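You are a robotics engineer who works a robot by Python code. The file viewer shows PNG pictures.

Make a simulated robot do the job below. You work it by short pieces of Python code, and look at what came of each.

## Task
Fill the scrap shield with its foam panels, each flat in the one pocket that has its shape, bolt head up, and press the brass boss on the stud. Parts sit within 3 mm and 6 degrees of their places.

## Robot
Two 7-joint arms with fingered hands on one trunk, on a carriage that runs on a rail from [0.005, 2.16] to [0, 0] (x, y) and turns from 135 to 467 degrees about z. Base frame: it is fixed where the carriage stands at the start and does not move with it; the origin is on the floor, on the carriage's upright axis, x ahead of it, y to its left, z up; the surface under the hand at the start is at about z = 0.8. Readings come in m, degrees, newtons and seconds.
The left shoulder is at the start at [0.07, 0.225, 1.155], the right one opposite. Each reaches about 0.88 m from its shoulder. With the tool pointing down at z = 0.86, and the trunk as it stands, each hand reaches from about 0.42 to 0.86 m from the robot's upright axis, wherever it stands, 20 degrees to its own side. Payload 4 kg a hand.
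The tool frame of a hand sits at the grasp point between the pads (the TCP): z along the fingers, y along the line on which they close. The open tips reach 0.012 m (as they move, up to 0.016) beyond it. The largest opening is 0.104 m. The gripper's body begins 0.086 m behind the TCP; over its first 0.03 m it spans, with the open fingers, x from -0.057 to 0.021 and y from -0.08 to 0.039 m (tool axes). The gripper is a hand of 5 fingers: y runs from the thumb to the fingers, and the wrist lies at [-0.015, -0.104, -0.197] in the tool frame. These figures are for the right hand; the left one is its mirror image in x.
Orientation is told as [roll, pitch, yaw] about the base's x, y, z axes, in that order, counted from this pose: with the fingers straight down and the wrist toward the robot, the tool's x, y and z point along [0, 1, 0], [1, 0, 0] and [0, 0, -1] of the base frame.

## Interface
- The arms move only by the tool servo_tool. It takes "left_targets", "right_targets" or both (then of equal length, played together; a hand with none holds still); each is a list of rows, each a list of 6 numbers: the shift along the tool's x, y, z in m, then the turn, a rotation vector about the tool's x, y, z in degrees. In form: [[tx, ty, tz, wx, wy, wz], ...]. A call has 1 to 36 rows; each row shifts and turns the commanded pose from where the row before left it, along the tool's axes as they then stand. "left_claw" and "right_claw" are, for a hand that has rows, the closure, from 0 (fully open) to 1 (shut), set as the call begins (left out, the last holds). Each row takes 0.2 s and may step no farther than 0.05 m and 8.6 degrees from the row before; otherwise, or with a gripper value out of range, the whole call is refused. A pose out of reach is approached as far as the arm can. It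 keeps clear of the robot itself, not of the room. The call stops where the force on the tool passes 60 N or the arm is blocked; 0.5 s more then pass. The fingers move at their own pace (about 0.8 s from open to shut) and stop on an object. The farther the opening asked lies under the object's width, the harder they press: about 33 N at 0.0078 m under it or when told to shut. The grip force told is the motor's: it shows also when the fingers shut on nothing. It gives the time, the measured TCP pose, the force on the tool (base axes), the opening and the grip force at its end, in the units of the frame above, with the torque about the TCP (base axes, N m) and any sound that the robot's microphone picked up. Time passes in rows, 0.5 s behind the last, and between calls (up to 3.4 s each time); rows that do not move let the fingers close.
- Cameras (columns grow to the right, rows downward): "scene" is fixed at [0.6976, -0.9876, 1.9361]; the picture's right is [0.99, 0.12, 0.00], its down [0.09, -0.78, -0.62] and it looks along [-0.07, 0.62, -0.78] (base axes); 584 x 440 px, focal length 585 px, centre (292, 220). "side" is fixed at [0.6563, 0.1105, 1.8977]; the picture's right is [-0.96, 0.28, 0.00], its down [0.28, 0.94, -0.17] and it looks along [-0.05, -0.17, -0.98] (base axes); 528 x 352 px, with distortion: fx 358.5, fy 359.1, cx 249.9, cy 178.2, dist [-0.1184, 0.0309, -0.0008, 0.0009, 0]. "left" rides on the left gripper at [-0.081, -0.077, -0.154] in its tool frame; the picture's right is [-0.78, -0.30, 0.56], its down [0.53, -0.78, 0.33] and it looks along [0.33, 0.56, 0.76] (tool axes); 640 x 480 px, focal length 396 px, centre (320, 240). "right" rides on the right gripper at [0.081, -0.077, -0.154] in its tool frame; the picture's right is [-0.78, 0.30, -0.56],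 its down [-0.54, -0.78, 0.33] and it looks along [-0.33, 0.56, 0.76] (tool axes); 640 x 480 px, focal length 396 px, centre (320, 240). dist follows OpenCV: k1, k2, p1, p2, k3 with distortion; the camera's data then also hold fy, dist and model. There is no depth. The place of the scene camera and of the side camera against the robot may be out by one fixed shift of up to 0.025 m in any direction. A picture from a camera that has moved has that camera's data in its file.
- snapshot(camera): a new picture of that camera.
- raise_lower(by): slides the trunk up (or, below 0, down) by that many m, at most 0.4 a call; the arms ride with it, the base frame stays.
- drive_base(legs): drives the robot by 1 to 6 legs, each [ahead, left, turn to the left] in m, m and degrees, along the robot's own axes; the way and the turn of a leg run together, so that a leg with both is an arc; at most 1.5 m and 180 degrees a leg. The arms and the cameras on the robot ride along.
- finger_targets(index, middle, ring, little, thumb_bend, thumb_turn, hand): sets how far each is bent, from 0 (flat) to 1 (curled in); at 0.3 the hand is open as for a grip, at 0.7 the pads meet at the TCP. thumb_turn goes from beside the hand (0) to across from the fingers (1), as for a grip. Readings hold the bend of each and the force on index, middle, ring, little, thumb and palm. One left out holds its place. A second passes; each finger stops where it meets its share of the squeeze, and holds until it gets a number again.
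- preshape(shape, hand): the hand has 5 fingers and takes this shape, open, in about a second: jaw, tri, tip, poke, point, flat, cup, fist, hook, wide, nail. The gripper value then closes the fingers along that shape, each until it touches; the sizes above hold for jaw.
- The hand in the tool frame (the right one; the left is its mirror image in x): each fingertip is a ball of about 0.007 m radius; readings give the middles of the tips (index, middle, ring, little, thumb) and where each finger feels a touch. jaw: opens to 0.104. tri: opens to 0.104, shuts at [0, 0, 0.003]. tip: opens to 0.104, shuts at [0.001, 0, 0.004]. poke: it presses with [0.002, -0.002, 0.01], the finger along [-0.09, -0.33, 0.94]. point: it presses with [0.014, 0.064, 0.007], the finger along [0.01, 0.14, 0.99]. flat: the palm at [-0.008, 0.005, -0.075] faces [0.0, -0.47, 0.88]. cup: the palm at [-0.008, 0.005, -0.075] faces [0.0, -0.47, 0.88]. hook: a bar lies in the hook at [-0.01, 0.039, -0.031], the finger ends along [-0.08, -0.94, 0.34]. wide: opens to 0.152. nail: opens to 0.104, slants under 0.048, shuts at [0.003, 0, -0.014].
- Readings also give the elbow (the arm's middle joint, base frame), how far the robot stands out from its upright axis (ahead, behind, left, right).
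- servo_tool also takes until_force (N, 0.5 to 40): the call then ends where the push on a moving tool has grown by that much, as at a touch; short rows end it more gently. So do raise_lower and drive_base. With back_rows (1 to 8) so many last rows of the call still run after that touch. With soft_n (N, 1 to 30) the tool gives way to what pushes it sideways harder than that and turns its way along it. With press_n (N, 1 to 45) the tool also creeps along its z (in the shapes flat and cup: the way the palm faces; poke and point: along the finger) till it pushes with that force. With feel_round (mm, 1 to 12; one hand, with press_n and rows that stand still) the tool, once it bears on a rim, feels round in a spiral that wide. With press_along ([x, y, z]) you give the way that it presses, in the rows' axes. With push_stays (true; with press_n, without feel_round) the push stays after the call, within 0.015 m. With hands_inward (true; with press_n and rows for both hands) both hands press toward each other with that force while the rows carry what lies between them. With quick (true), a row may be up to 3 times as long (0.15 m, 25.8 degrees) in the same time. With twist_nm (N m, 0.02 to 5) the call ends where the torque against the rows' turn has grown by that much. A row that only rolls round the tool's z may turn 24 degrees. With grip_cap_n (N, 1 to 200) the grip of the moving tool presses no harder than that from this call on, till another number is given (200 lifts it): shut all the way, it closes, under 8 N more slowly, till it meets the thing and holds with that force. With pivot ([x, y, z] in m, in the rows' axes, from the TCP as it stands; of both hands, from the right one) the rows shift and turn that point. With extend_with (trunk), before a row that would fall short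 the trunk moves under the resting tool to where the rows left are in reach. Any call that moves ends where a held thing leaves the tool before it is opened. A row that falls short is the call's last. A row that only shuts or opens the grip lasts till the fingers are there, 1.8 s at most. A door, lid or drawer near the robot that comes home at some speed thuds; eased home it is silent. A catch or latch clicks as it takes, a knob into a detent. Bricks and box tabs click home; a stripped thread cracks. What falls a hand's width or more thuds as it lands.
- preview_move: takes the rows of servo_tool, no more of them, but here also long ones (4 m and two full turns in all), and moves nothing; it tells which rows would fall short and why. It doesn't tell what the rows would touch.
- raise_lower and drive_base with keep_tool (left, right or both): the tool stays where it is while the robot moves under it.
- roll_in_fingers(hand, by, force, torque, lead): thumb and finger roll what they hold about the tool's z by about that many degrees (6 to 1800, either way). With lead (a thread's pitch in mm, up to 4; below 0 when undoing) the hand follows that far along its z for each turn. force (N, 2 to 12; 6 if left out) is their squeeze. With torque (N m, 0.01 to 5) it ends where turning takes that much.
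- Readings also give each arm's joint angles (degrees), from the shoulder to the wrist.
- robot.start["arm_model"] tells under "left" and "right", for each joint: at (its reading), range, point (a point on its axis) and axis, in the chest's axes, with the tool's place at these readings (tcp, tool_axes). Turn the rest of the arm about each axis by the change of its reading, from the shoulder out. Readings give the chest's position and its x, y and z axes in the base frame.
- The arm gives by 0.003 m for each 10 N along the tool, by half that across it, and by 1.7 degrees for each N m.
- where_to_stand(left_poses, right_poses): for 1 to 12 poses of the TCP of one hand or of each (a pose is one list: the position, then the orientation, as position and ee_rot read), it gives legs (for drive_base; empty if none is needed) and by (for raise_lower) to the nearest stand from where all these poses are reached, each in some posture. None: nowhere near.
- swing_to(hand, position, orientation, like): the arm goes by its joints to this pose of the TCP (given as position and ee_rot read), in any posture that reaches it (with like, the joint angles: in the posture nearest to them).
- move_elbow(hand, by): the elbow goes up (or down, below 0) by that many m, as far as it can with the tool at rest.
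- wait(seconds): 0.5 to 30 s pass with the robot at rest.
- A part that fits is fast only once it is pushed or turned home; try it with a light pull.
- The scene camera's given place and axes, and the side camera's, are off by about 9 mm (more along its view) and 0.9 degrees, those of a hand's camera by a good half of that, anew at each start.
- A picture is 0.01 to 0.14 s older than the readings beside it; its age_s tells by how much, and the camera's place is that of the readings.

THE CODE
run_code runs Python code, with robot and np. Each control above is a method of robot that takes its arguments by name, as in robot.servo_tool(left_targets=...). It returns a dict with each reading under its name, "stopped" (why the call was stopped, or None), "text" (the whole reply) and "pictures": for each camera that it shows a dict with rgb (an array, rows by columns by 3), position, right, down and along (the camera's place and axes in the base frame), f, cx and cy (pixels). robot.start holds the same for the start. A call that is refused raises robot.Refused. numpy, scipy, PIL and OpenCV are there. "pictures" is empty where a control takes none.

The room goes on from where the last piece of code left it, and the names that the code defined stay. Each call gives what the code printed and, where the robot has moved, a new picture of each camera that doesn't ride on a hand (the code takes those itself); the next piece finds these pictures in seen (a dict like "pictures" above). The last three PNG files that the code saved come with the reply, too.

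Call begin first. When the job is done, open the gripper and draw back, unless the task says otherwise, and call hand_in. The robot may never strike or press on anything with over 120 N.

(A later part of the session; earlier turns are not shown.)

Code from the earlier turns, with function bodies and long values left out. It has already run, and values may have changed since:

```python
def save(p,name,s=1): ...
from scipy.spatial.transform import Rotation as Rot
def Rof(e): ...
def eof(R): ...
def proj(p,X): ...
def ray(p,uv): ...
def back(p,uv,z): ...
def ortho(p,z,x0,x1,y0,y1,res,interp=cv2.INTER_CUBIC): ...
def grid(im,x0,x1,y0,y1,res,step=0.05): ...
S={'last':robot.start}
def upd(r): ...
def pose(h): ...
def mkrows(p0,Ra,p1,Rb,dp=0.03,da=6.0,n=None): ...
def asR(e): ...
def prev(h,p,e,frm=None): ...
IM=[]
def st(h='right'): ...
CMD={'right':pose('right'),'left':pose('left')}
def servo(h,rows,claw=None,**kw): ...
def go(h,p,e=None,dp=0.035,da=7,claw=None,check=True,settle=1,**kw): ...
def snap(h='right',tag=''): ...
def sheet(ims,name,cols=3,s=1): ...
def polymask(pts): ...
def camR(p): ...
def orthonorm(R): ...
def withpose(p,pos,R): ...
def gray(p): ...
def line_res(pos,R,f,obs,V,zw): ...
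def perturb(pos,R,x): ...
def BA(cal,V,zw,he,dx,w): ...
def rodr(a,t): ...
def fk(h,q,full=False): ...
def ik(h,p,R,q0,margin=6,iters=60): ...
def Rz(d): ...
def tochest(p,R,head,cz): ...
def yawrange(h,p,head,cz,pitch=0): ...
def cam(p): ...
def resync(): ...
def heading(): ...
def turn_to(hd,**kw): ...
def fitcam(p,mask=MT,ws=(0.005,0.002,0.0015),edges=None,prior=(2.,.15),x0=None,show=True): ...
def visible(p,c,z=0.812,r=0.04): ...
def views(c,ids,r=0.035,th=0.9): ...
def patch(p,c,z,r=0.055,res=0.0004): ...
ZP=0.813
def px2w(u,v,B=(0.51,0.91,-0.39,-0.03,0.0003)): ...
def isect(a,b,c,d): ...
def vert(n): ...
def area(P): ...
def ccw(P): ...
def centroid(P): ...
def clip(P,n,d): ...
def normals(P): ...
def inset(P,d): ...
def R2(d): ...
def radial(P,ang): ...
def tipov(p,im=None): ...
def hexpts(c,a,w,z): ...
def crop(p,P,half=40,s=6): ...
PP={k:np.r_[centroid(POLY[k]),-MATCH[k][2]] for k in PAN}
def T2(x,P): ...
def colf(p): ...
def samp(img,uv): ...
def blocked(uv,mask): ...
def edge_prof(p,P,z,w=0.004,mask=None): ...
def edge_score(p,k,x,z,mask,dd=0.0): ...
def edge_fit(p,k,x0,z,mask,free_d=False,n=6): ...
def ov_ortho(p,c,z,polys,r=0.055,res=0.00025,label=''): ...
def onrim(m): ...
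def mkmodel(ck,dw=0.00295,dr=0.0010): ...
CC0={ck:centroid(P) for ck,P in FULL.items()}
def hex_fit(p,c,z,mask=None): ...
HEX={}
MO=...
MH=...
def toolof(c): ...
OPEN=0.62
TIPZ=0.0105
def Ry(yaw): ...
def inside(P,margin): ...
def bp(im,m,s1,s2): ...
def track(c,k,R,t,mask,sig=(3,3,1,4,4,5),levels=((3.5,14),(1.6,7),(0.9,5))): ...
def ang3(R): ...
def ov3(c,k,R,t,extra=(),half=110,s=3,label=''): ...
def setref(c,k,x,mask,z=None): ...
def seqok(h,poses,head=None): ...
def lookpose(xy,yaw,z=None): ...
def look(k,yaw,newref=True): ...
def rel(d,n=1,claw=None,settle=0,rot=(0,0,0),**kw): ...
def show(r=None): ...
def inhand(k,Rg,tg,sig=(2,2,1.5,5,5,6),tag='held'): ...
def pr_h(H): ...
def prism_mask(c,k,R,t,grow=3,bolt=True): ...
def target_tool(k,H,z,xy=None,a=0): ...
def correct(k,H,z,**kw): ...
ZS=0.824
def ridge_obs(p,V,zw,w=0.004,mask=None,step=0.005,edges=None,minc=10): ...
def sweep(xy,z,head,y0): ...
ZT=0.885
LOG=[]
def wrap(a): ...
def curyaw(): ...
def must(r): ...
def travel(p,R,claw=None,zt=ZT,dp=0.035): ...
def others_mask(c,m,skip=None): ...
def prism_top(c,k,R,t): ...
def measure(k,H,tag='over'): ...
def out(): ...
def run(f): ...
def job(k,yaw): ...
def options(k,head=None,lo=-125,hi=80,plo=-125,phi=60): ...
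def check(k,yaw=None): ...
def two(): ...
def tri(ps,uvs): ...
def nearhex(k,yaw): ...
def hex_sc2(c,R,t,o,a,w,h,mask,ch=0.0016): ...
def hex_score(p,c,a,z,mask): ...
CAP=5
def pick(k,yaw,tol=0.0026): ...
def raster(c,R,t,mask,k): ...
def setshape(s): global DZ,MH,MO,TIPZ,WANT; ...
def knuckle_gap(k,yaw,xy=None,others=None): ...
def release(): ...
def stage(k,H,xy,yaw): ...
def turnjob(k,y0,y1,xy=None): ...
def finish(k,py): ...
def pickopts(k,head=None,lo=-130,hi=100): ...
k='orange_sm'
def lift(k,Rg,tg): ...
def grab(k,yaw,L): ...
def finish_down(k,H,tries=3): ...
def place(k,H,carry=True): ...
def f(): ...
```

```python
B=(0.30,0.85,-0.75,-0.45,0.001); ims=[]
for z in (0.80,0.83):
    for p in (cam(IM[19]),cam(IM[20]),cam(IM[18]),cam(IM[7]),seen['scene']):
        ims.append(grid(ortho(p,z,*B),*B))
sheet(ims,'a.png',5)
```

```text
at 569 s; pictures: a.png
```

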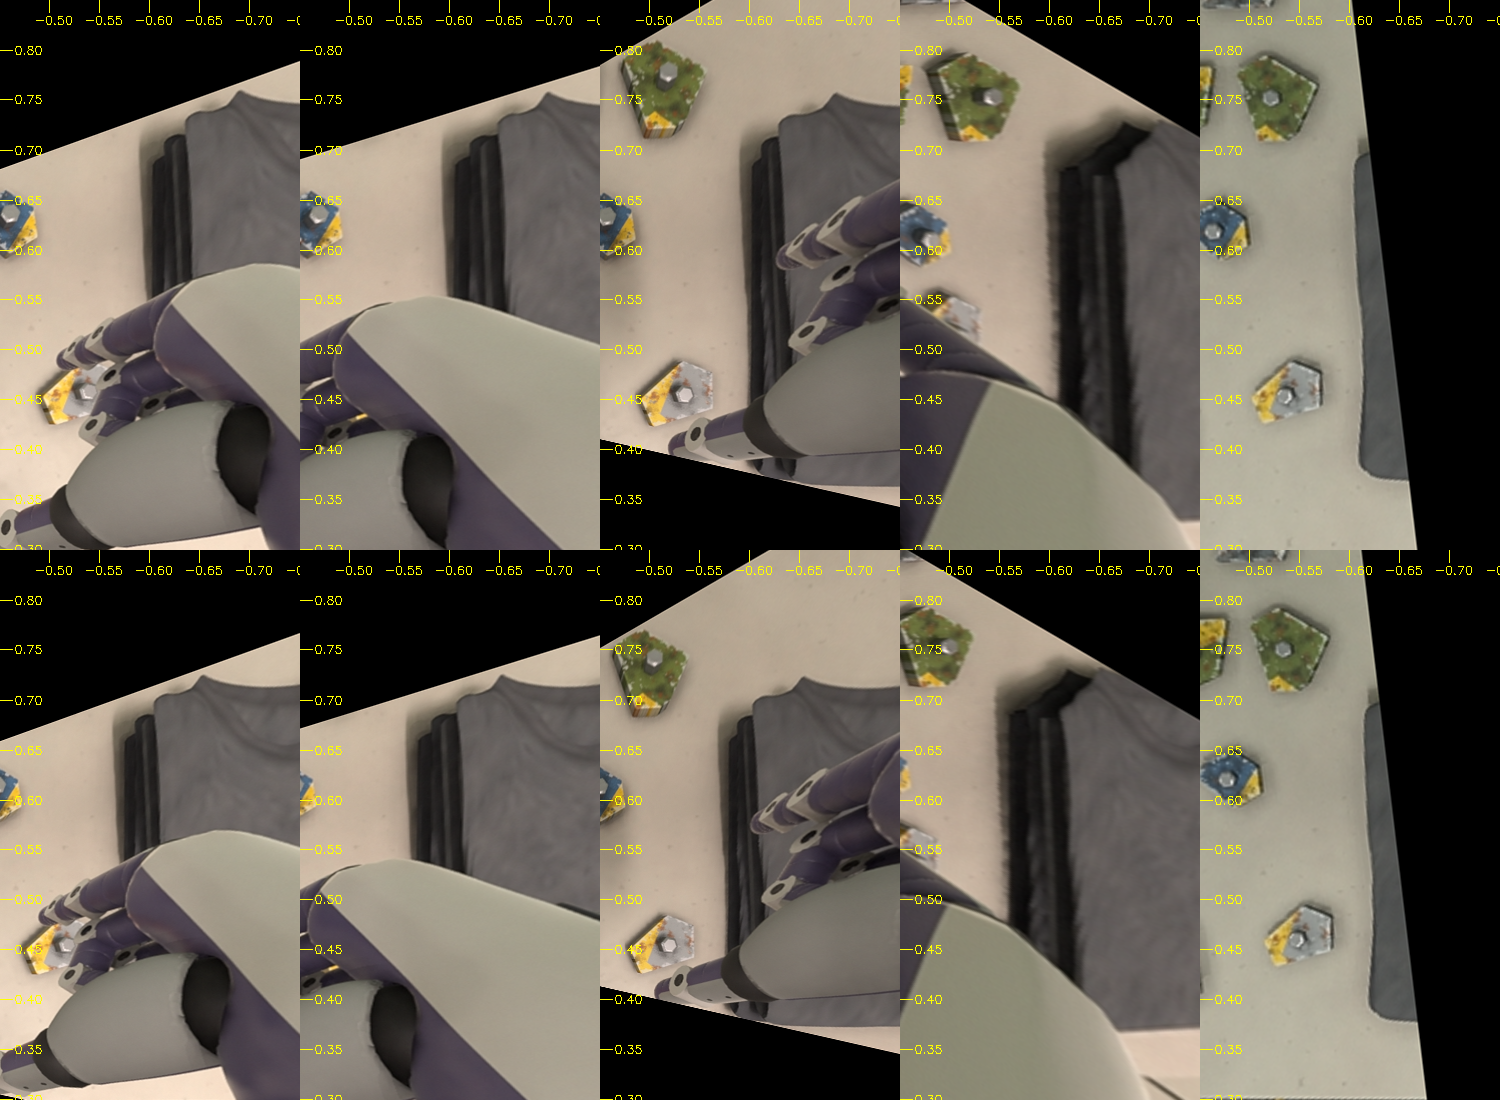

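```python
must(go('right',[0.68,-0.28,0.90],Ry(-20)))
for k in ('blueyel','greyyel','orange_big'): print(k,options(k))
run(lambda:finish('blueyel',-91))
```

```text
blueyel [(8, -91, 'OK'), (68, -31, 'OK')]
greyyel [(-75, -4, 'OK'), (-15, 56, 'OK')]
orange_big [(-124, 18, 'OK')]
look blueyel moved [ 0.6 -0.4] 0.0 cc 0.98 | edge-tex [ 0.3  0.2 -0.3] 6.21 | hex-edge [ 0.3 -0.1] hexang 10.4 was 8.0
edges [-0.2, -0.4, -0.0, -0.1, -0.2, -0.0]
hover [ 2.5  1.2 11.2] 0.98
pre [ 3.2 -0.8 -2.6] 0.98
  resync [-0.0014 -0.0004  0.003 ] stopped in row 13 (right hand): the force on the tool changed by as much as was asked; the commanded pose now lies on the row's line, as far along as the tool got
touch [ 2.6 -1.5 -8.3] [-0.1  0.2 98.3] 0.98 True
t 586.7 [0.6214, -0.4555, 0.8202] [0.3, 0.5, 10.4] F [-0.1, 0.1, -0.4] open 0.0129 grip 4.7 ff [4.8, 0.1, 0.1, 0.0, 4.9, 0.1] tips [0.0033, 0.013, -0.0133] [0.0034, -0.0155, -0.0148] None
held t [ 3.91 -2.12 -8.95] world [ 0.6173 -0.4524  0.8285] [ 2.690e+00 -1.000e-02  9.709e+01] cc 0.97 sd [0.04 0.02 0.06 0.05 0.06 0.03]
knuckle gap (4.1, 'green_far') yaw [  0.2  -2.4 -86.7]
cam fit 194 (95, 94, 0.2150604877113878) dpos [ 0.8 -1.3 -0.4] drot [-0.03 -0.04 -0.05]
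   over off pocket mm [-1.33 -1.26] z 0.8448 ang [-1.34 -0.16  2.86] cc 0.96 tg [ 3.9 -2.4 -8.3]
cam fit 195 (94, 94, 0.21785684483134068) dpos [-0.3 -2.4 -0.4] drot [-0.01 -0.02 -0.04]
   over off pocket mm [-0.24  0.63] z 0.8387 ang [-0.18  0.   -0.35] cc 0.95 tg [ 3.9 -2.4 -8.2]
  resync [-0.0005  0.0012  0.006 ] stopped in row 18 (right hand): the force on the tool changed by as much as was asked; the commanded pose now lies on the row's line, as far along as the tool got
cam fit 196 (85, 85, 0.03434569214977674) dpos [-0.5 -1.2 -0.3] drot [ 0.02 -0.01  0.  ]
   down off pocket mm [ 0.31 -0.12] z 0.8248 ang [ 0.04  0.   -0.2 ] cc 0.96 tg [ 4.  -2.4 -8.7]
cam fit 197 (158, 158, 0.21369520102452105) dpos [-0.2  0.8 -0.5] drot [ 0.03 -0.04 -0.01]
CHECK blueyel [ 0.24 -0.19  0.79] [ 0.24 -0.   -0.25] 0.99
t 601.8 right [0.6854, -0.1502, 0.8886] [-0.4, -0.2, -89.6] F [-0.6, 0.4, -0.2] open 0.0402 grip 0.1 J [68.1, 76.0, -74.8, 93.9, -116.3, 115.6, -36.1]
at 602 s; pictures: scene, side, a.png
```

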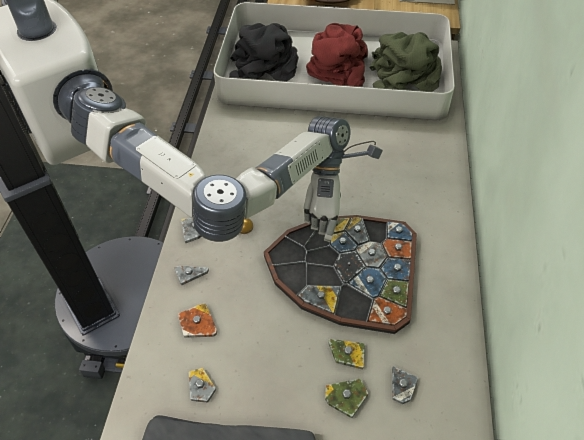

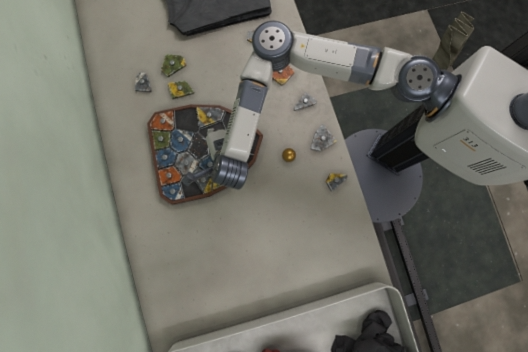

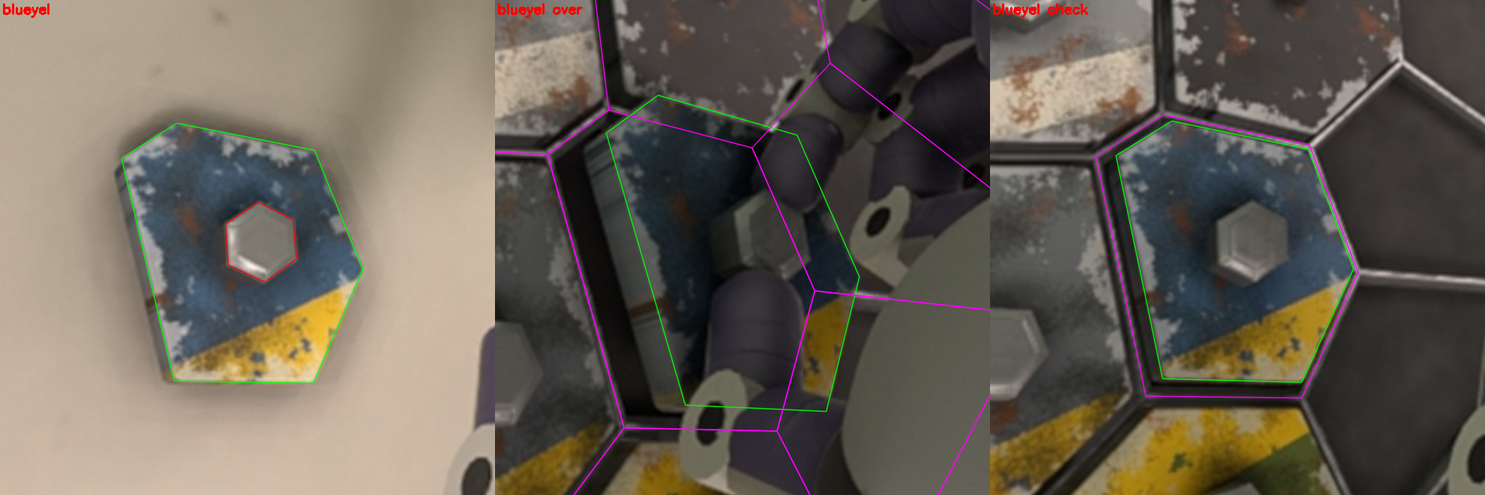

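```python
must(go('right',[0.64,-0.28,0.90],Ry(-40)))
run(lambda:finish('greyyel',-4))
```

```text
look greyyel moved [0.2 2. ] -0.1 cc 0.88 | edge-tex [ 0.2 -0.4  0.1] 4.74 | hex-edge [ 0.4 -0.1] hexang 47.4 was 45.3
edges [None, -0.2, -1.2, -0.4, -0.0, -0.6]
hover [ 2.1 -2.4 11.4] 0.95
pre [ 2.7 -0.3 -2.9] 0.91
  resync [ 0.0014 -0.0009  0.0031] stopped in row 13 (right hand): the force on the tool changed by as much as was asked; the commanded pose now lies on the row's line, as far along as the tool got
touch [ 2.2  0.5 -8.6] [  0.5   0.  -71. ] 0.93 True
t 619.6 [0.4527, -0.5224, 0.8197] [-0.2, 0.1, -72.6] F [0.1, -0.4, -0.1] open 0.0133 grip 5.0 ff [4.6, 0.0, 0.0, 0.0, 4.6, 0.1] tips [0.0039, 0.0142, -0.0124] [0.0026, -0.015, -0.0158] None
held t [ 2.79 -1.99 -8.48] world [ 0.4548 -0.5217  0.8283] [  1.03   2.58 -72.5 ] cc 0.89 sd [0.04 0.1  0.14 0.12 0.1  0.06]
knuckle gap (25.8, 'blueyel') yaw [-1.2 -2.5 -0. ]
cam fit 203 (105, 95, 0.32043126665491506) dpos [-0.5  0.9  0. ] drot [ 0.03 -0.09  0.05]
   over off pocket mm [-1.13  0.39] z 0.8461 ang [-0.07 -4.29 -0.8 ] cc 0.93 tg [ 3.  -2.3 -8.6]
cam fit 204 (105, 97, 0.3674194566412971) dpos [-0.7 -0.7  0.8] drot [-0.02 -0.07  0.09]
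   over off pocket mm [-0.37 -0.47] z 0.8401 ang [ 0.3   1.34 -0.16] cc 0.93 tg [ 3.2 -2.3 -8.9]
  resync [-0.0013 -0.0014  0.0074] stopped in row 18 (right hand): the force on the tool changed by as much as was asked; the commanded pose now lies on the row's line, as far along as the tool got
cam fit 205 (79, 78, 0.2784896307721087) dpos [-0.2 -0.2 -1.1] drot [-0.   -0.    0.03]
   down off pocket mm [-0.78 -0.01] z 0.8254 ang [ 0.3   0.41 -0.56] cc 0.94 tg [ 3.5 -2.1 -9.2]
cam fit 206 (149, 144, 0.29688696447112706) dpos [ 0.1 -0.3 -0.7] drot [ 0.03 -0.04 -0.01]
CHECK greyyel [-0.01 -0.23  1.65] [ 0.05  0.18 -0.93] 0.92
t 634.9 right [0.6873, -0.2151, 0.8906] [-0.2, 0.5, 0.9] F [0.0, -0.3, 0.5] open 0.0398 grip 0.1 J [39.4, 111.4, -66.4, 111.7, -121.9, 39.5, -111.8]
at 635 s; pictures: scene, side, a.png
```

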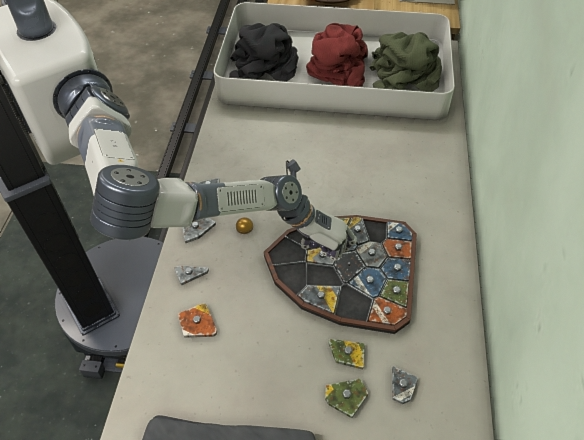

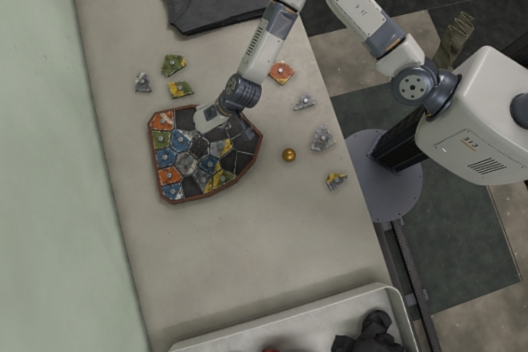

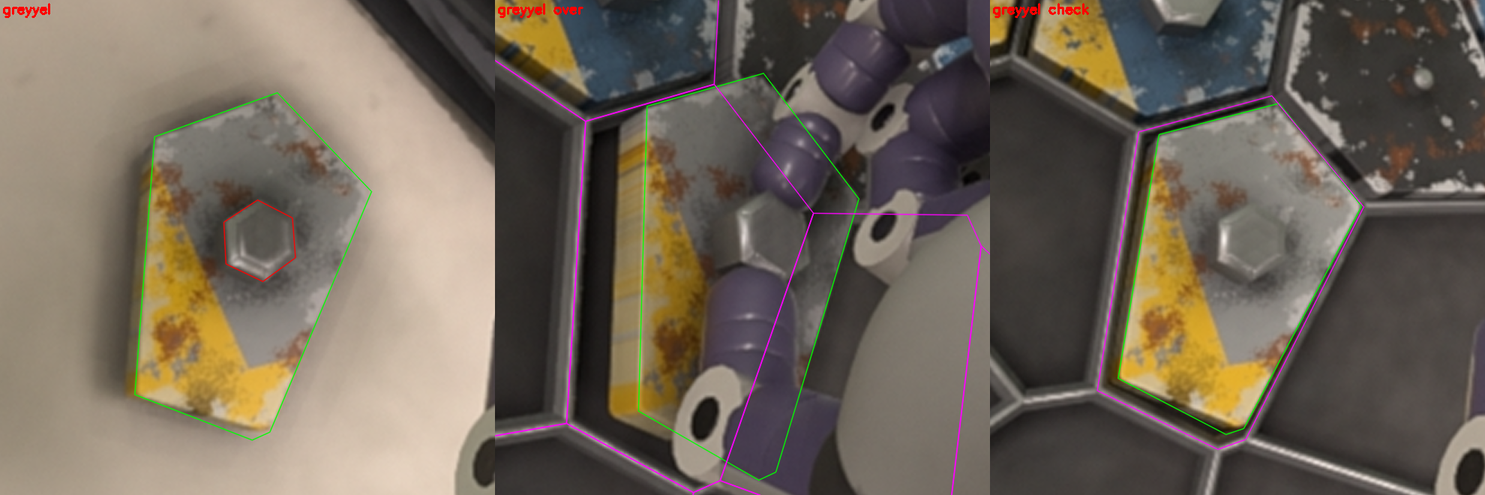

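```python
must(go('right',[0.68,-0.33,0.90],Ry(-20)))
k='greenyel'
print(seqok('right',[(np.r_[PP[k][:2],0.803],Ry(-42)),([0.62,-0.44,0.867],Ry(40)),([0.62,-0.44,0.803],Ry(40)),([0.62,-0.44,0.88],Ry(-80)),([0.62,-0.44,0.803],Ry(-80)),(np.r_[CC0['M6'],0.867],Ry(24)),(np.r_[CC0['M6'],0.813],Ry(24))]))
def f():
    turnjob(k,-42,40,(0.62,-0.44)); finish(k,24)
run(f)
```

```text
every row is in reach
look greenyel moved [ 0.7 -0.5] -0.0 cc 0.98 | edge-tex [ 0.2  0.1 -0. ] 5.76 | hex-edge [ 0.1 -0. ] hexang 18.2 was 17.7
edges [-0.0, None, 0.3, -0.2, 0.1]
hover [ 2.7 -0.5 13.6] 0.99
pre [ 3.2 -0.1 -3.8] 0.96
  resync [-0.0005 -0.0002  0.0039] stopped in row 11 (right hand): the force on the tool changed by as much as was asked; the commanded pose now lies on the row's line, as far along as the tool got
touch [ 2.8 -1.  -8.4] [ 0.000e+00 -1.000e-01  1.739e+02] 0.97 True
t 650.0 [0.7487, -0.4176, 0.8203] [-0.4, 0.2, -41.5] F [0.5, 0.2, -0.9] open 0.0123 grip 5.2 ff [4.6, 0.0, 0.0, 0.0, 4.5, 0.0] tips [0.0031, 0.0126, -0.0127] [0.0029, -0.0147, -0.0149] None
held t [ 3.59 -1.82 -8.1 ] world [ 0.7521 -0.4125  0.8282] [ -0.68  -1.43 175.33] cc 0.95 sd [0.02 0.06 0.08 0.06 0.07 0.04]
held t [ 4.   -1.75 -8.14] world [ 0.6201 -0.4378  0.8246] [   1.1     1.57 -104.28] cc 0.94 sd [0.05 0.01 0.06 0.06 0.06 0.04]
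  resync [0.0005 0.0016 0.0066] stopped in row 12 (right hand): the force on the tool changed by as much as was asked; the commanded pose now lies on the row's line, as far along as the tool got
held t [ 3.99 -1.85 -8.42] world [ 0.621  -0.438   0.8135] [ 2.1000e-01  1.0000e-02 -1.0386e+02] cc 0.95 sd [0.05 0.01 0.07 0.06 0.05 0.03]
staged greenyel [   0.621   -0.438 -103.858] hex 40.5
look greenyel moved [-3.1 -0.4] -0.3 cc 0.98 | edge-tex [0.3 0.3 0. ] 5.82 | hex-edge [-0.  -0.2] hexang 37.1 was 40.2
edges [-0.0, None, 0.3, -0.0, 0.1]
hover [ 2.  -2.5 11.9] 0.98
pre [ 3.1 -0.2 -2. ] 0.96
  resync [ 0.0002 -0.0002  0.004 ] stopped in row 12 (right hand): the force on the tool changed by as much as was asked; the commanded pose now lies on the row's line, as far along as the tool got
touch [ 2.7  0.2 -8.2] [-0.000e+00  1.000e-01 -1.041e+02] 0.96 True
t 681.0 [0.6167, -0.4381, 0.8218] [-0.1, 0.3, -82.7] F [1.0, 0.3, -1.0] open 0.013 grip 5.5 ff [5.0, 0.0, 0.0, 0.0, 5.0, 0.0] tips [0.0029, 0.0128, -0.0147] [0.0012, -0.0148, -0.0155] None
held t [ 3.4  -1.77 -8.17] world [ 0.6191 -0.4373  0.8288] [  -0.93    1.09 -103.54] cc 0.94 sd [0.03 0.05 0.08 0.06 0.06 0.02]
knuckle gap (34.0, 'greyyel') yaw [ 0.4 -1.2 20.9]
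cam fit 219 (131, 123, 0.20205557813322705) dpos [-0.2  1.3  0.9] drot [ 0.06 -0.04 -0.01]
   over off pocket mm [0.95 0.49] z 0.8475 ang [ 0.68 -0.62 -0.16] cc 0.97 tg [ 3.7 -2.1 -8.6]
cam fit 220 (134, 126, 0.3574897911159655) dpos [-0.   0.6 -0.1] drot [ 0.04  0.01 -0.01]
   over off pocket mm [-0.55  0.  ] z 0.8397 ang [-0.49 -0.25  0.35] cc 0.97 tg [ 3.8 -2.1 -8.7]
  resync [ 0.0013 -0.0007  0.0068] stopped in row 18 (right hand): the force on the tool changed by as much as was asked; the commanded pose now lies on the row's line, as far along as the tool got
cam fit 221 (115, 115, 0.38376429533547973) dpos [ 0.2 -0.9  0.2] drot [0.01 0.04 0.04]
   down off pocket mm [-0.17 -0.46] z 0.8249 ang [0.05 0.15 0.29] cc 0.97 tg [ 3.9 -2.1 -9. ]
cam fit 222 (125, 125, 0.24144767306108525) dpos [ 0.3 -0.1 -0.8] drot [-0.02  0.04  0.03]
CHECK greenyel [-0.43 -0.74  0.44] [0.1  0.05 0.28] 0.99
t 695.6 right [0.7012, -0.2657, 0.8914] [-0.1, -0.1, 20.9] F [0.4, -0.2, -0.2] open 0.0408 grip 0.1 J [-26.2, 135.0, -55.1, 99.7, -94.2, -25.8, -125.1]
at 696 s; pictures: scene, side, a.png
```

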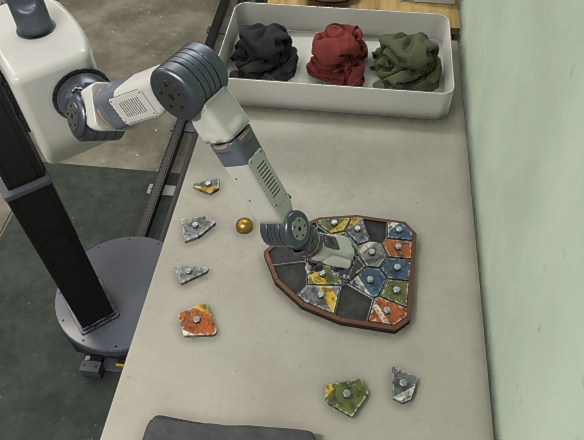

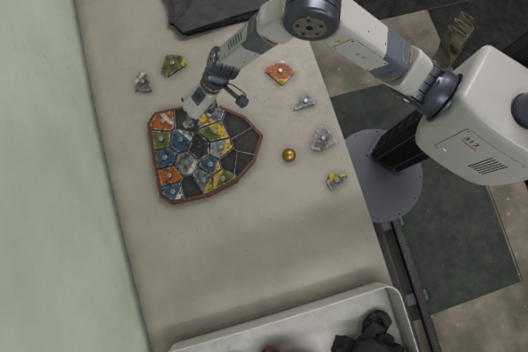

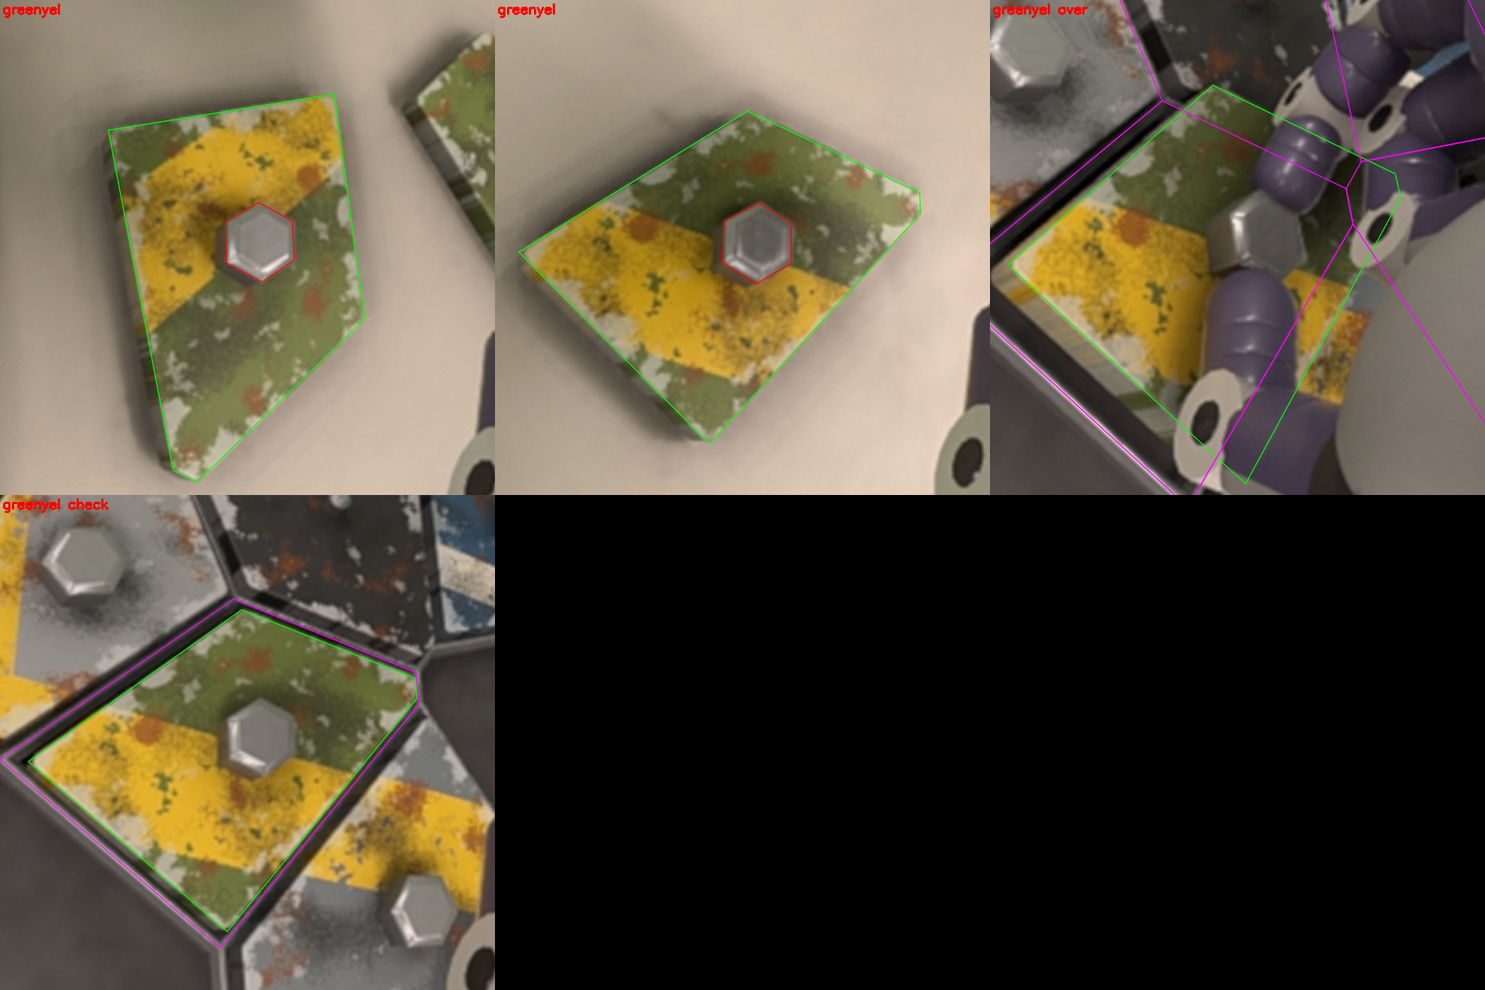

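```python
must(go('right',[0.68,-0.27,1.0],Ry(0))); st(); print(S['last']['right_elbow'])
def reposture(like=(85,90,-95,100,-118,65,-125)):
    p,R=CMD['right']
    r=upd(robot.swing_to(hand='right',position=[float(v) for v in p],orientation=[float(v) for v in eof(R)],like=list(like))); resync(); st(); print(r['right_elbow'],r['stopped'])
r=upd(robot.move_elbow(hand='right',by=-0.18)); resync(); st(); print(r['right_elbow'],r['stopped'])
```

```text
t 697.4 right [0.6796, -0.2695, 1.0019] [0.0, 0.2, 0.0] F [0.4, 0.1, 0.2] open 0.0408 grip 0.1 J [-4.6, 146.8, -57.6, 110.1, -156.9, -5.4, -48.0]
[0.3592, -0.2524, 1.4239]
t 697.9 right [0.6797, -0.2694, 1.0016] [0.0, 0.2, 0.1] F [0.3, 0.0, 0.2] open 0.0408 grip 0.2 J [-4.7, 146.8, -57.6, 110.1, -156.8, -5.4, -48.2]
[0.3592, -0.2524, 1.4239] None
at 698 s; pictures: scene, side
```

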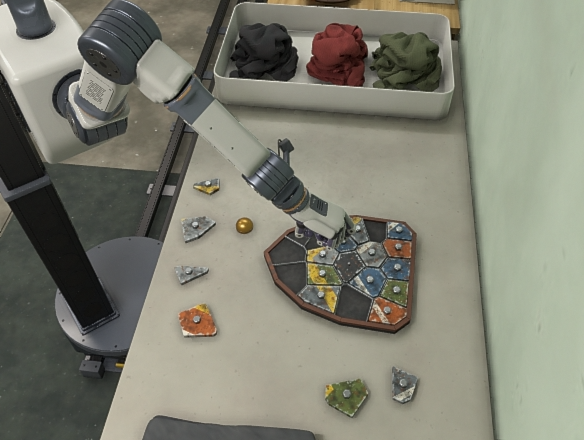

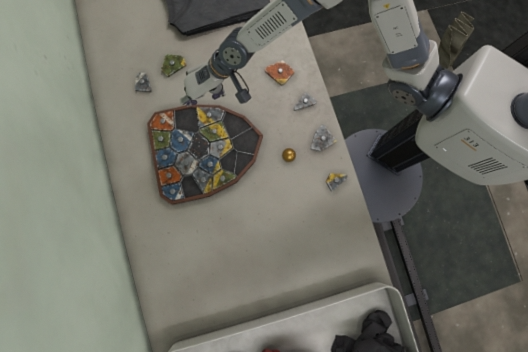

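```python
r=upd(robot.swing_to(hand='right',position=[0.69,-0.2,1.02],orientation=[0,0,-10],like=[95,100,-92,108,-118,72,-125])); resync(); st(); print(r['right_elbow'],r['stopped'],r['chest position'])
k='gy_far'; xy=PP[k][:2]
for hd in (35,41,47):
  for dz in (0.06,0.1,0.14):
    o=np.array([0,0,dz]); yaw=nearhex(k,-14)
    print(hd,dz,seqok('right',[(lookpose(xy,yaw)+o,Ry(yaw)),(np.r_[xy,0.83]+o,Ry(yaw)),(np.r_[xy,0.80]+o,Ry(yaw)),(np.r_[xy,0.867]+o,Ry(yaw))],hd)[:130])
```

```text
t 701.7 right [0.6887, -0.2019, 1.0199] [-0.1, 0.0, -10.2] F [0.8, -0.6, 0.8] open 0.0408 grip 0.1 J [88.9, 105.2, -77.7, 113.5, -117.0, 81.0, -120.6]
[0.3661, -0.4215, 1.161] None [0.0002, -0.0005, 1.1532]
35 0.06 right hand would fall short: row 3, 4, 5, 6 (row 3: joint 7 at its end (1 is at the shoulder); short by 0.052 m and 0.0 degrees; a
35 0.1 right hand would fall short: row 3, 4, 5, 6 (row 3: joint 7 at its end (1 is at the shoulder); short by 0.054 m and 0.0 degrees; a
35 0.14 right hand would fall short: row 3, 4, 5, 6 (row 3: joint 7 at its end (1 is at the shoulder); short by 0.056 m and 0.0 degrees; a
41 0.06 right hand would fall short: row 4, 5, 6, 7 (row 4: joint 7 at its end (1 is at the shoulder); short by 0.065 m and 0.0 degrees; a
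41 0.1 right hand would fall short: row 3, 4, 5, 6 (row 3: joint 7 at its end (1 is at the shoulder); short by 0.066 m and 0.0 degrees; a
41 0.14 right hand would fall short: row 3, 4, 5, 6 (row 3: joint 7 at its end (1 is at the shoulder); short by 0.069 m and 0.0 degrees; a
47 0.06 right hand would fall short: row 4, 5, 6, 7 (row 4: joint 7 at its end (1 is at the shoulder); short by 0.081 m and 2.0 degrees; a
47 0.1 right hand would fall short: row 4, 5, 6, 7 (row 4: joint 7 at its end (1 is at the shoulder); short by 0.081 m and 2.0 degrees; a
47 0.14 right hand would fall short: row 4, 5, 6, 7 (row 4: joint 7 at its end (1 is at the shoulder); short by 0.087 m and 2.0 degrees; a
at 702 s; pictures: scene, side
```

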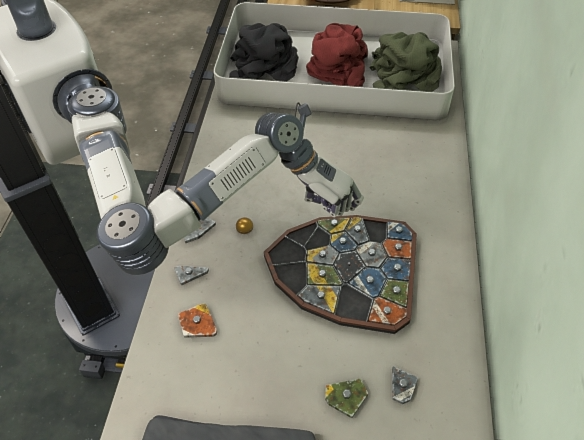

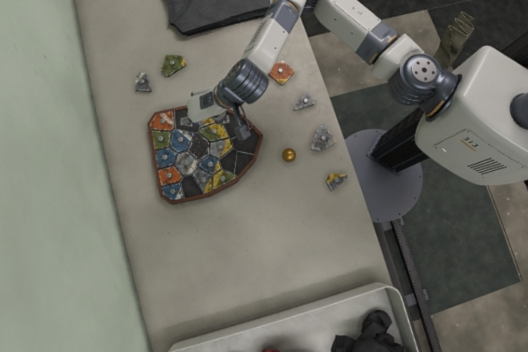

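```python
for q4 in (2,10,20,30,40):
    a,Ra,P,A=fk('right',[80,45,-70,q4,-122,70,-125],True); print(q4,round(np.linalg.norm(P[5]-P[1]),4),end='; ')
print()
for yaw in (-13.6,-73.6):
  for hd in (30,41,50):
    for cz in (1.153,1.08,1.02):
        res=[]
        for q0 in ([90,90,-95,30,-110,50,-140],[60,90,-60,30,60,-50,20],[90,90,-95,30,70,-50,10],[20,100,-20,30,100,-40,-30]):
            a,b=tochest(np.r_[xy,0.803]-Ry(yaw)@WANT,Ry(yaw),hd,cz); q,s=ik('right',a,b,q0,margin=3,iters=150)
            if s: res.append(q.round().astype(int).tolist())
        if res: print(yaw,hd,cz,res)
print(robot.where_to_stand(right_poses=[[float(xy[0]),float(xy[1]),0.803,0,0,-13.6]])['text'])
```

```text
2 0.6606; 10 0.661; 20 0.6569; 30 0.6479; 40 0.6339; 
-13.6 41 1.08 [[59, 77, -64, 13, 102, -47, -15], [72, 78, -100, 14, 127, -44, -17], [49, 75, -27, 13, 74, -50, -15]]
-13.6 41 1.02 [[65, 82, -58, 22, 87, -53, -9], [87, 83, -95, 22, 103, -50, -9], [48, 79, -16, 22, 62, -58, -10]]
-13.6 50 1.02 [[61, 92, -82, 15, 121, -50, -18], [95, 92, -107, 15, 112, -51, -17], [34, 91, -59, 14, 126, -50, -19]]
legs: None
by: None
at 702 s; pictures: scene, side
```

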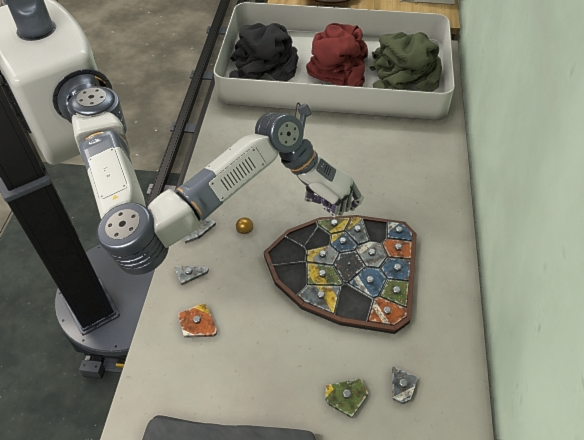

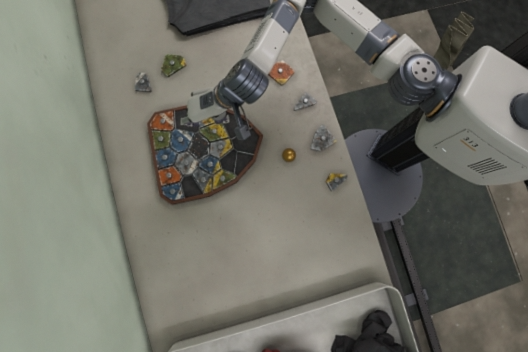

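```python
run(lambda:turnjob('green_big',-89,0,(0.60,-0.46)))
must(go('right',[0.72,-0.42,0.89],Ry(-50)))
k='gy_far'; xy=PP[k][:2]; yaw=nearhex(k,-74)
def Rl(yaw,th): return Ry(yaw)@Rot.from_rotvec([0,th,0],degrees=True).as_matrix()
for th in (10,14,18):
  for dz in (0,0.05,0.1):
    o=np.array([0,0,dz]); R=Rl(yaw,th)
    print(th,dz,seqok('right',[(lookpose(xy,yaw)+o,R),(np.r_[xy,0.83]+o,R),(np.r_[xy+[0.004,-0.002],0.80]+o,R),(np.r_[xy,0.867]+o,R)])[:130])
```

```text
resync [ 0.0046  0.0023 -0.0008] None
look green_big moved [-0.3  2.3] -0.0 cc 0.96 | edge-tex [ 0.8 -0.1  0.3] 5.39 | hex-edge [ 0.  -0.1] hexang 31.0 was 30.9
edges [-0.0, 0.4, 0.2, 0.2, 0.1, 0.1]
hover [ 4.3 -2.3 13.6] 0.97
pre [ 2.2  0.5 -2.6] 0.92
  resync [-0.0007 -0.0003  0.0055] stopped in row 10 (right hand): the force on the tool changed by as much as was asked; the commanded pose now lies on the row's line, as far along as the tool got
touch [ 2.   0.9 -8.1] [   0.2    0.  -176.4] 0.93 True
t 717.7 [0.7494, -0.5058, 0.8212] [0.1, 0.0, -88.8] F [0.5, 0.6, -0.6] open 0.0132 grip 3.5 ff [4.2, 0.1, 0.1, 0.1, 4.2, 0.0] tips [0.0037, 0.0144, -0.0126] [0.0036, -0.0151, -0.0155] None
held t [ 3.01 -1.79 -8.02] world [ 0.7526 -0.5061  0.829 ] [  -1.86    0.19 -178.01] cc 0.88 sd [0.04 0.05 0.1  0.07 0.08 0.03]
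held t [ 3.02 -1.83 -8.  ] world [ 0.5984 -0.4596  0.8244] [ -0.3    0.13 -89.69] cc 0.95 sd [0.04 0.03 0.07 0.05 0.05 0.03]
  resync [-0.0009  0.0015  0.0068] stopped in row 12 (right hand): the force on the tool changed by as much as was asked; the commanded pose now lies on the row's line, as far along as the tool got
held t [ 2.83 -2.02 -8.19] world [ 0.5986 -0.4592  0.813 ] [-1.000e-02 -7.000e-02 -8.948e+01] cc 0.95 sd [0.04 0.03 0.07 0.05 0.05 0.03]
staged green_big [  0.599  -0.459 -89.483] hex 57.8
t 730.2 right [0.6013, -0.4624, 0.8336] [0.2, -1.9, -0.3] F [0.0, 0.7, 0.4] open 0.0224 grip 0.1 J [27.7, 122.8, -101.4, 95.6, -101.9, -14.9, -133.6]
10 0 right hand would fall short: row 4 (row 4: the arm is stretched; short by 0.02 m and 0.0 degrees; another posture of the arm reach
10 0.05 every row is in reach
10 0.1 every row is in reach
14 0 every row is in reach
14 0.05 every row is in reach
14 0.1 every row is in reach
18 0 every row is in reach
18 0.05 every row is in reach
18 0.1 every row is in reach
at 732 s; pictures: scene, side, a.png
```

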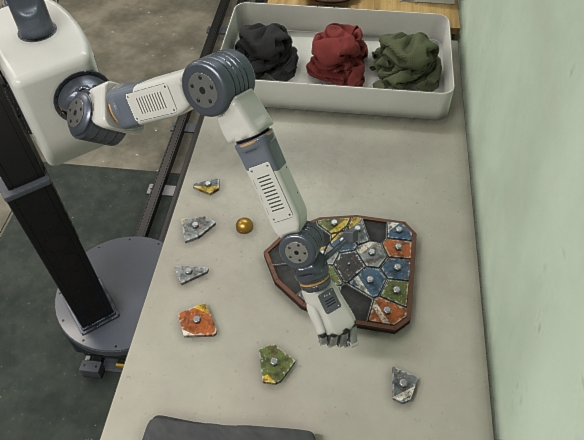

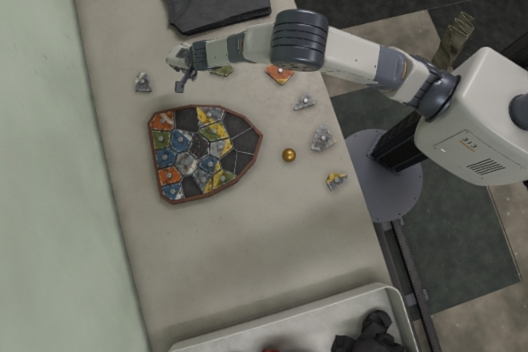

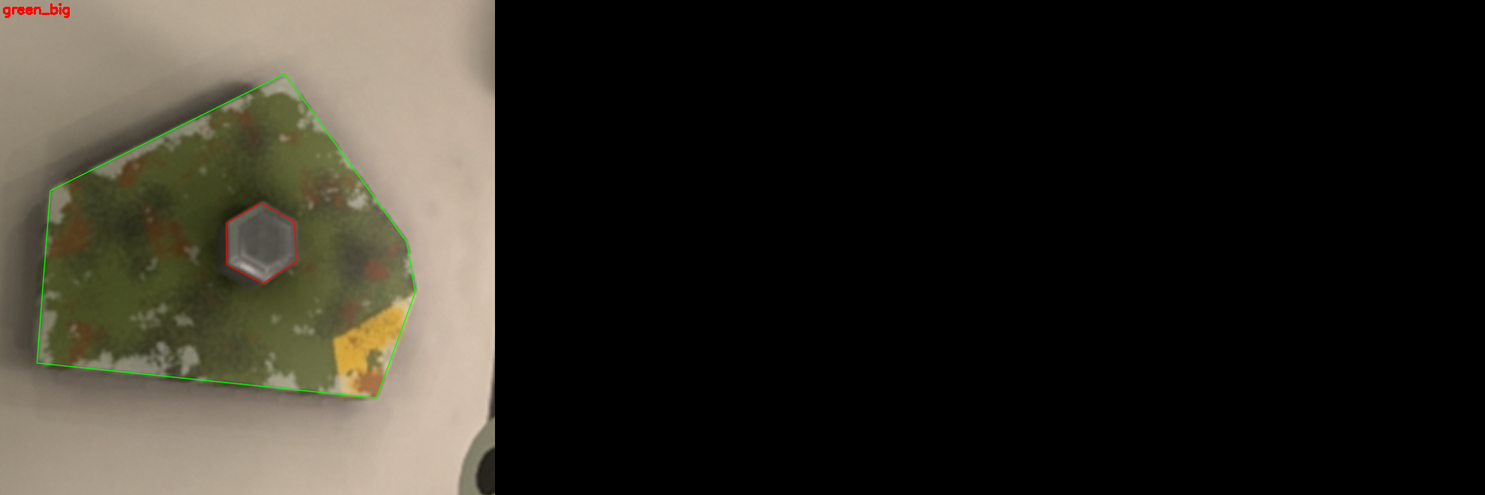

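```python
PIN=np.array([0.003,-0.0005,-0.0145])
def pick_lean(k,yaw,th):
    R_=Rl(yaw,th); travel(np.r_[PP[k][:2],ZP]-R_@np.array([0.035,-0.012,0.055]),R_,claw=OPEN)
    c=cam(snap('right','look '+k))
    R,t,cc,sd=track(c,k,Rz(PP[k][2]),np.r_[PP[k][:2],ZP],MO,sig=(5,5,.01,.01,.01,5),levels=((6,20),(3.5,14),(1.6,7),(0.9,5)))
    x,_,sc=edge_fit(c,k,np.r_[t[:2],ang3(R)[2]],ZP,MO,False,3); hc,ha,hs=hex_fit(c,x[:2],ZP)
    print('look',x,cc,(hc-x[:2])*1e3,ha,(x[:2]-t[:2])*1e3); LOG.append(ov3(c,k,Rz(x[2]),np.r_[x[:2],ZP],[(hexpts(hc,ha,0.0157,ZP+0.0096),(255,0,0))],label=k))
    if cc<0.75 or np.linalg.norm(hc-x[:2])>0.002: raise RuntimeError('look doubtful')
    PP[k]=x; setref(c,k,x,MO); bo=np.r_[R2(-x[2])@(hc-x[:2]),0]; HEX[k]=(bo[:2],(ha-x[2])%60)
    yaw=nearhex(k,yaw); R_=Rl(yaw,th)
    must(go('right',np.r_[hc,ZP+0.0065+0.02]-R_@PIN,R_,dp=0.015,settle=1)); must(rel([0,0,0],3,claw=0.76))
    def err(tag):
        c=cam(snap('right',tag)); R,t,cc,sd=track(c,k,Rz(x[2]),np.r_[x[:2],ZP],MO|MH,sig=(3,3,2,1,1,5)); tp,Rt=toolof(c)
        e=t+R@bo+[0,0,0.0065]-(tp+Rt@PIN); print(tag,(e*1e3).round(1),round(cc,2))
        if cc<0.7: raise RuntimeError('doubt')
        return e,Rt,Rt.T@R,Rt.T@(t-tp)
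    e,Rt,_,_=err('hover')
    if np.hypot(*e[:2])>0.005 or abs(e[2]+0.02)>0.005: raise RuntimeError('hover doubtful')
    must(rel(Rt.T@np.r_[e[:2],-0.007],2)); must(rel(Rt.T@np.r_[0,0,e[2]+0.007+0.0045],3,settle=1))
    for it in range(3):
        e,Rt,_,_=err('pre')
        if it==2 or np.hypot(*e[:2])<0.001: break
        must(rel(Rt.T@np.r_[0.7*e[:2],0],1,settle=2))
    dz=-e[2]+0.005; r=rel(Rt.T@np.r_[0,0,-dz],int(dz/0.0007),until_force=2.5)
    e,Rt,Rg,tg=err('touch'); show()
    if abs(e[2])>0.0028: raise RuntimeError('touch doubtful')
    must(rel([0,0,0],1,claw=1.0,grip_cap_n=CAP)); r=must(rel([0,0,0],3))
    if not(0.008<r['right_opening']<0.019 and r['right_grip_force']>1.8): raise RuntimeError('grip doubtful')
    must(rel(Rt.T@np.r_[0,0,0.004],3)); must(rel(Rt.T@np.r_[0,0,0.012],3,settle=2)); show()
    H=inhand(k,Rg,tg); pr_h(H); S['H']=H; LOG.append(ov3(H['c'],k,H['R'],H['t']))
    if H['cc']<0.7 or abs(ang3(H['R'])[:2]).max()>5 or H['t'][2]<ZP+0.011: raise RuntimeError('hold doubtful')
    return H
run(lambda:pick_lean(k,yaw,15))
```

```text
look [  0.86413089  -0.4748167  -17.24735502] 0.9465978504078885 [ 0.06683282 -0.02234651] 47.018715627194055 [ 0.55264072 -0.40616918]
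hover [  1.3   1.9 -20.7] 0.98
pre [-0.5  0.4 -3.9] 0.96
  resync [-0.0013 -0.0012  0.0051] stopped in row 9 (right hand): the force on the tool changed by as much as was asked; the commanded pose now lies on the row's line, as far along as the tool got
touch [-0.   0.3 -0.4] 0.96
t 744.9 [0.8652, -0.4743, 0.8046] [14.8, -0.2, -72.8] F [0.3, -0.6, 1.4] open 0.0249 grip 0.1 ff [0.0, 0.0, 0.1, 0.0, 1.5, 0.0] tips [0.0028, 0.0201, -0.0144] [0.0022, -0.0206, -0.015] stopped in row 9 (right hand): the force on the tool changed by as much as was asked; the commanded pose now lies on the row's line, as far along as the tool got
t 748.6 [0.8654, -0.4744, 0.8205] [14.8, -0.2, -72.8] F [-0.2, 0.2, 1.2] open 0.0137 grip 3.1 ff [3.4, 0.0, 0.0, 0.0, 3.3, 0.0] tips [0.0037, 0.0125, -0.0141] [0.0028, -0.0146, -0.0149] None
held t [ 2.17 -1.74 -8.11] world [ 0.865  -0.473   0.8292] [ -0.1    0.18 -18.64] cc 0.92 sd [0.01 0.06 0.11 0.12 0.12 0.05]
t 748.6 right [0.8654, -0.4744, 0.8205] [14.8, -0.2, -72.8] F [-0.2, 0.2, 1.2] open 0.0137 grip 3.1 J [33.5, 72.8, -31.4, 28.8, -133.5, 53.4, -98.0]
at 749 s; pictures: scene, side, a.png
```

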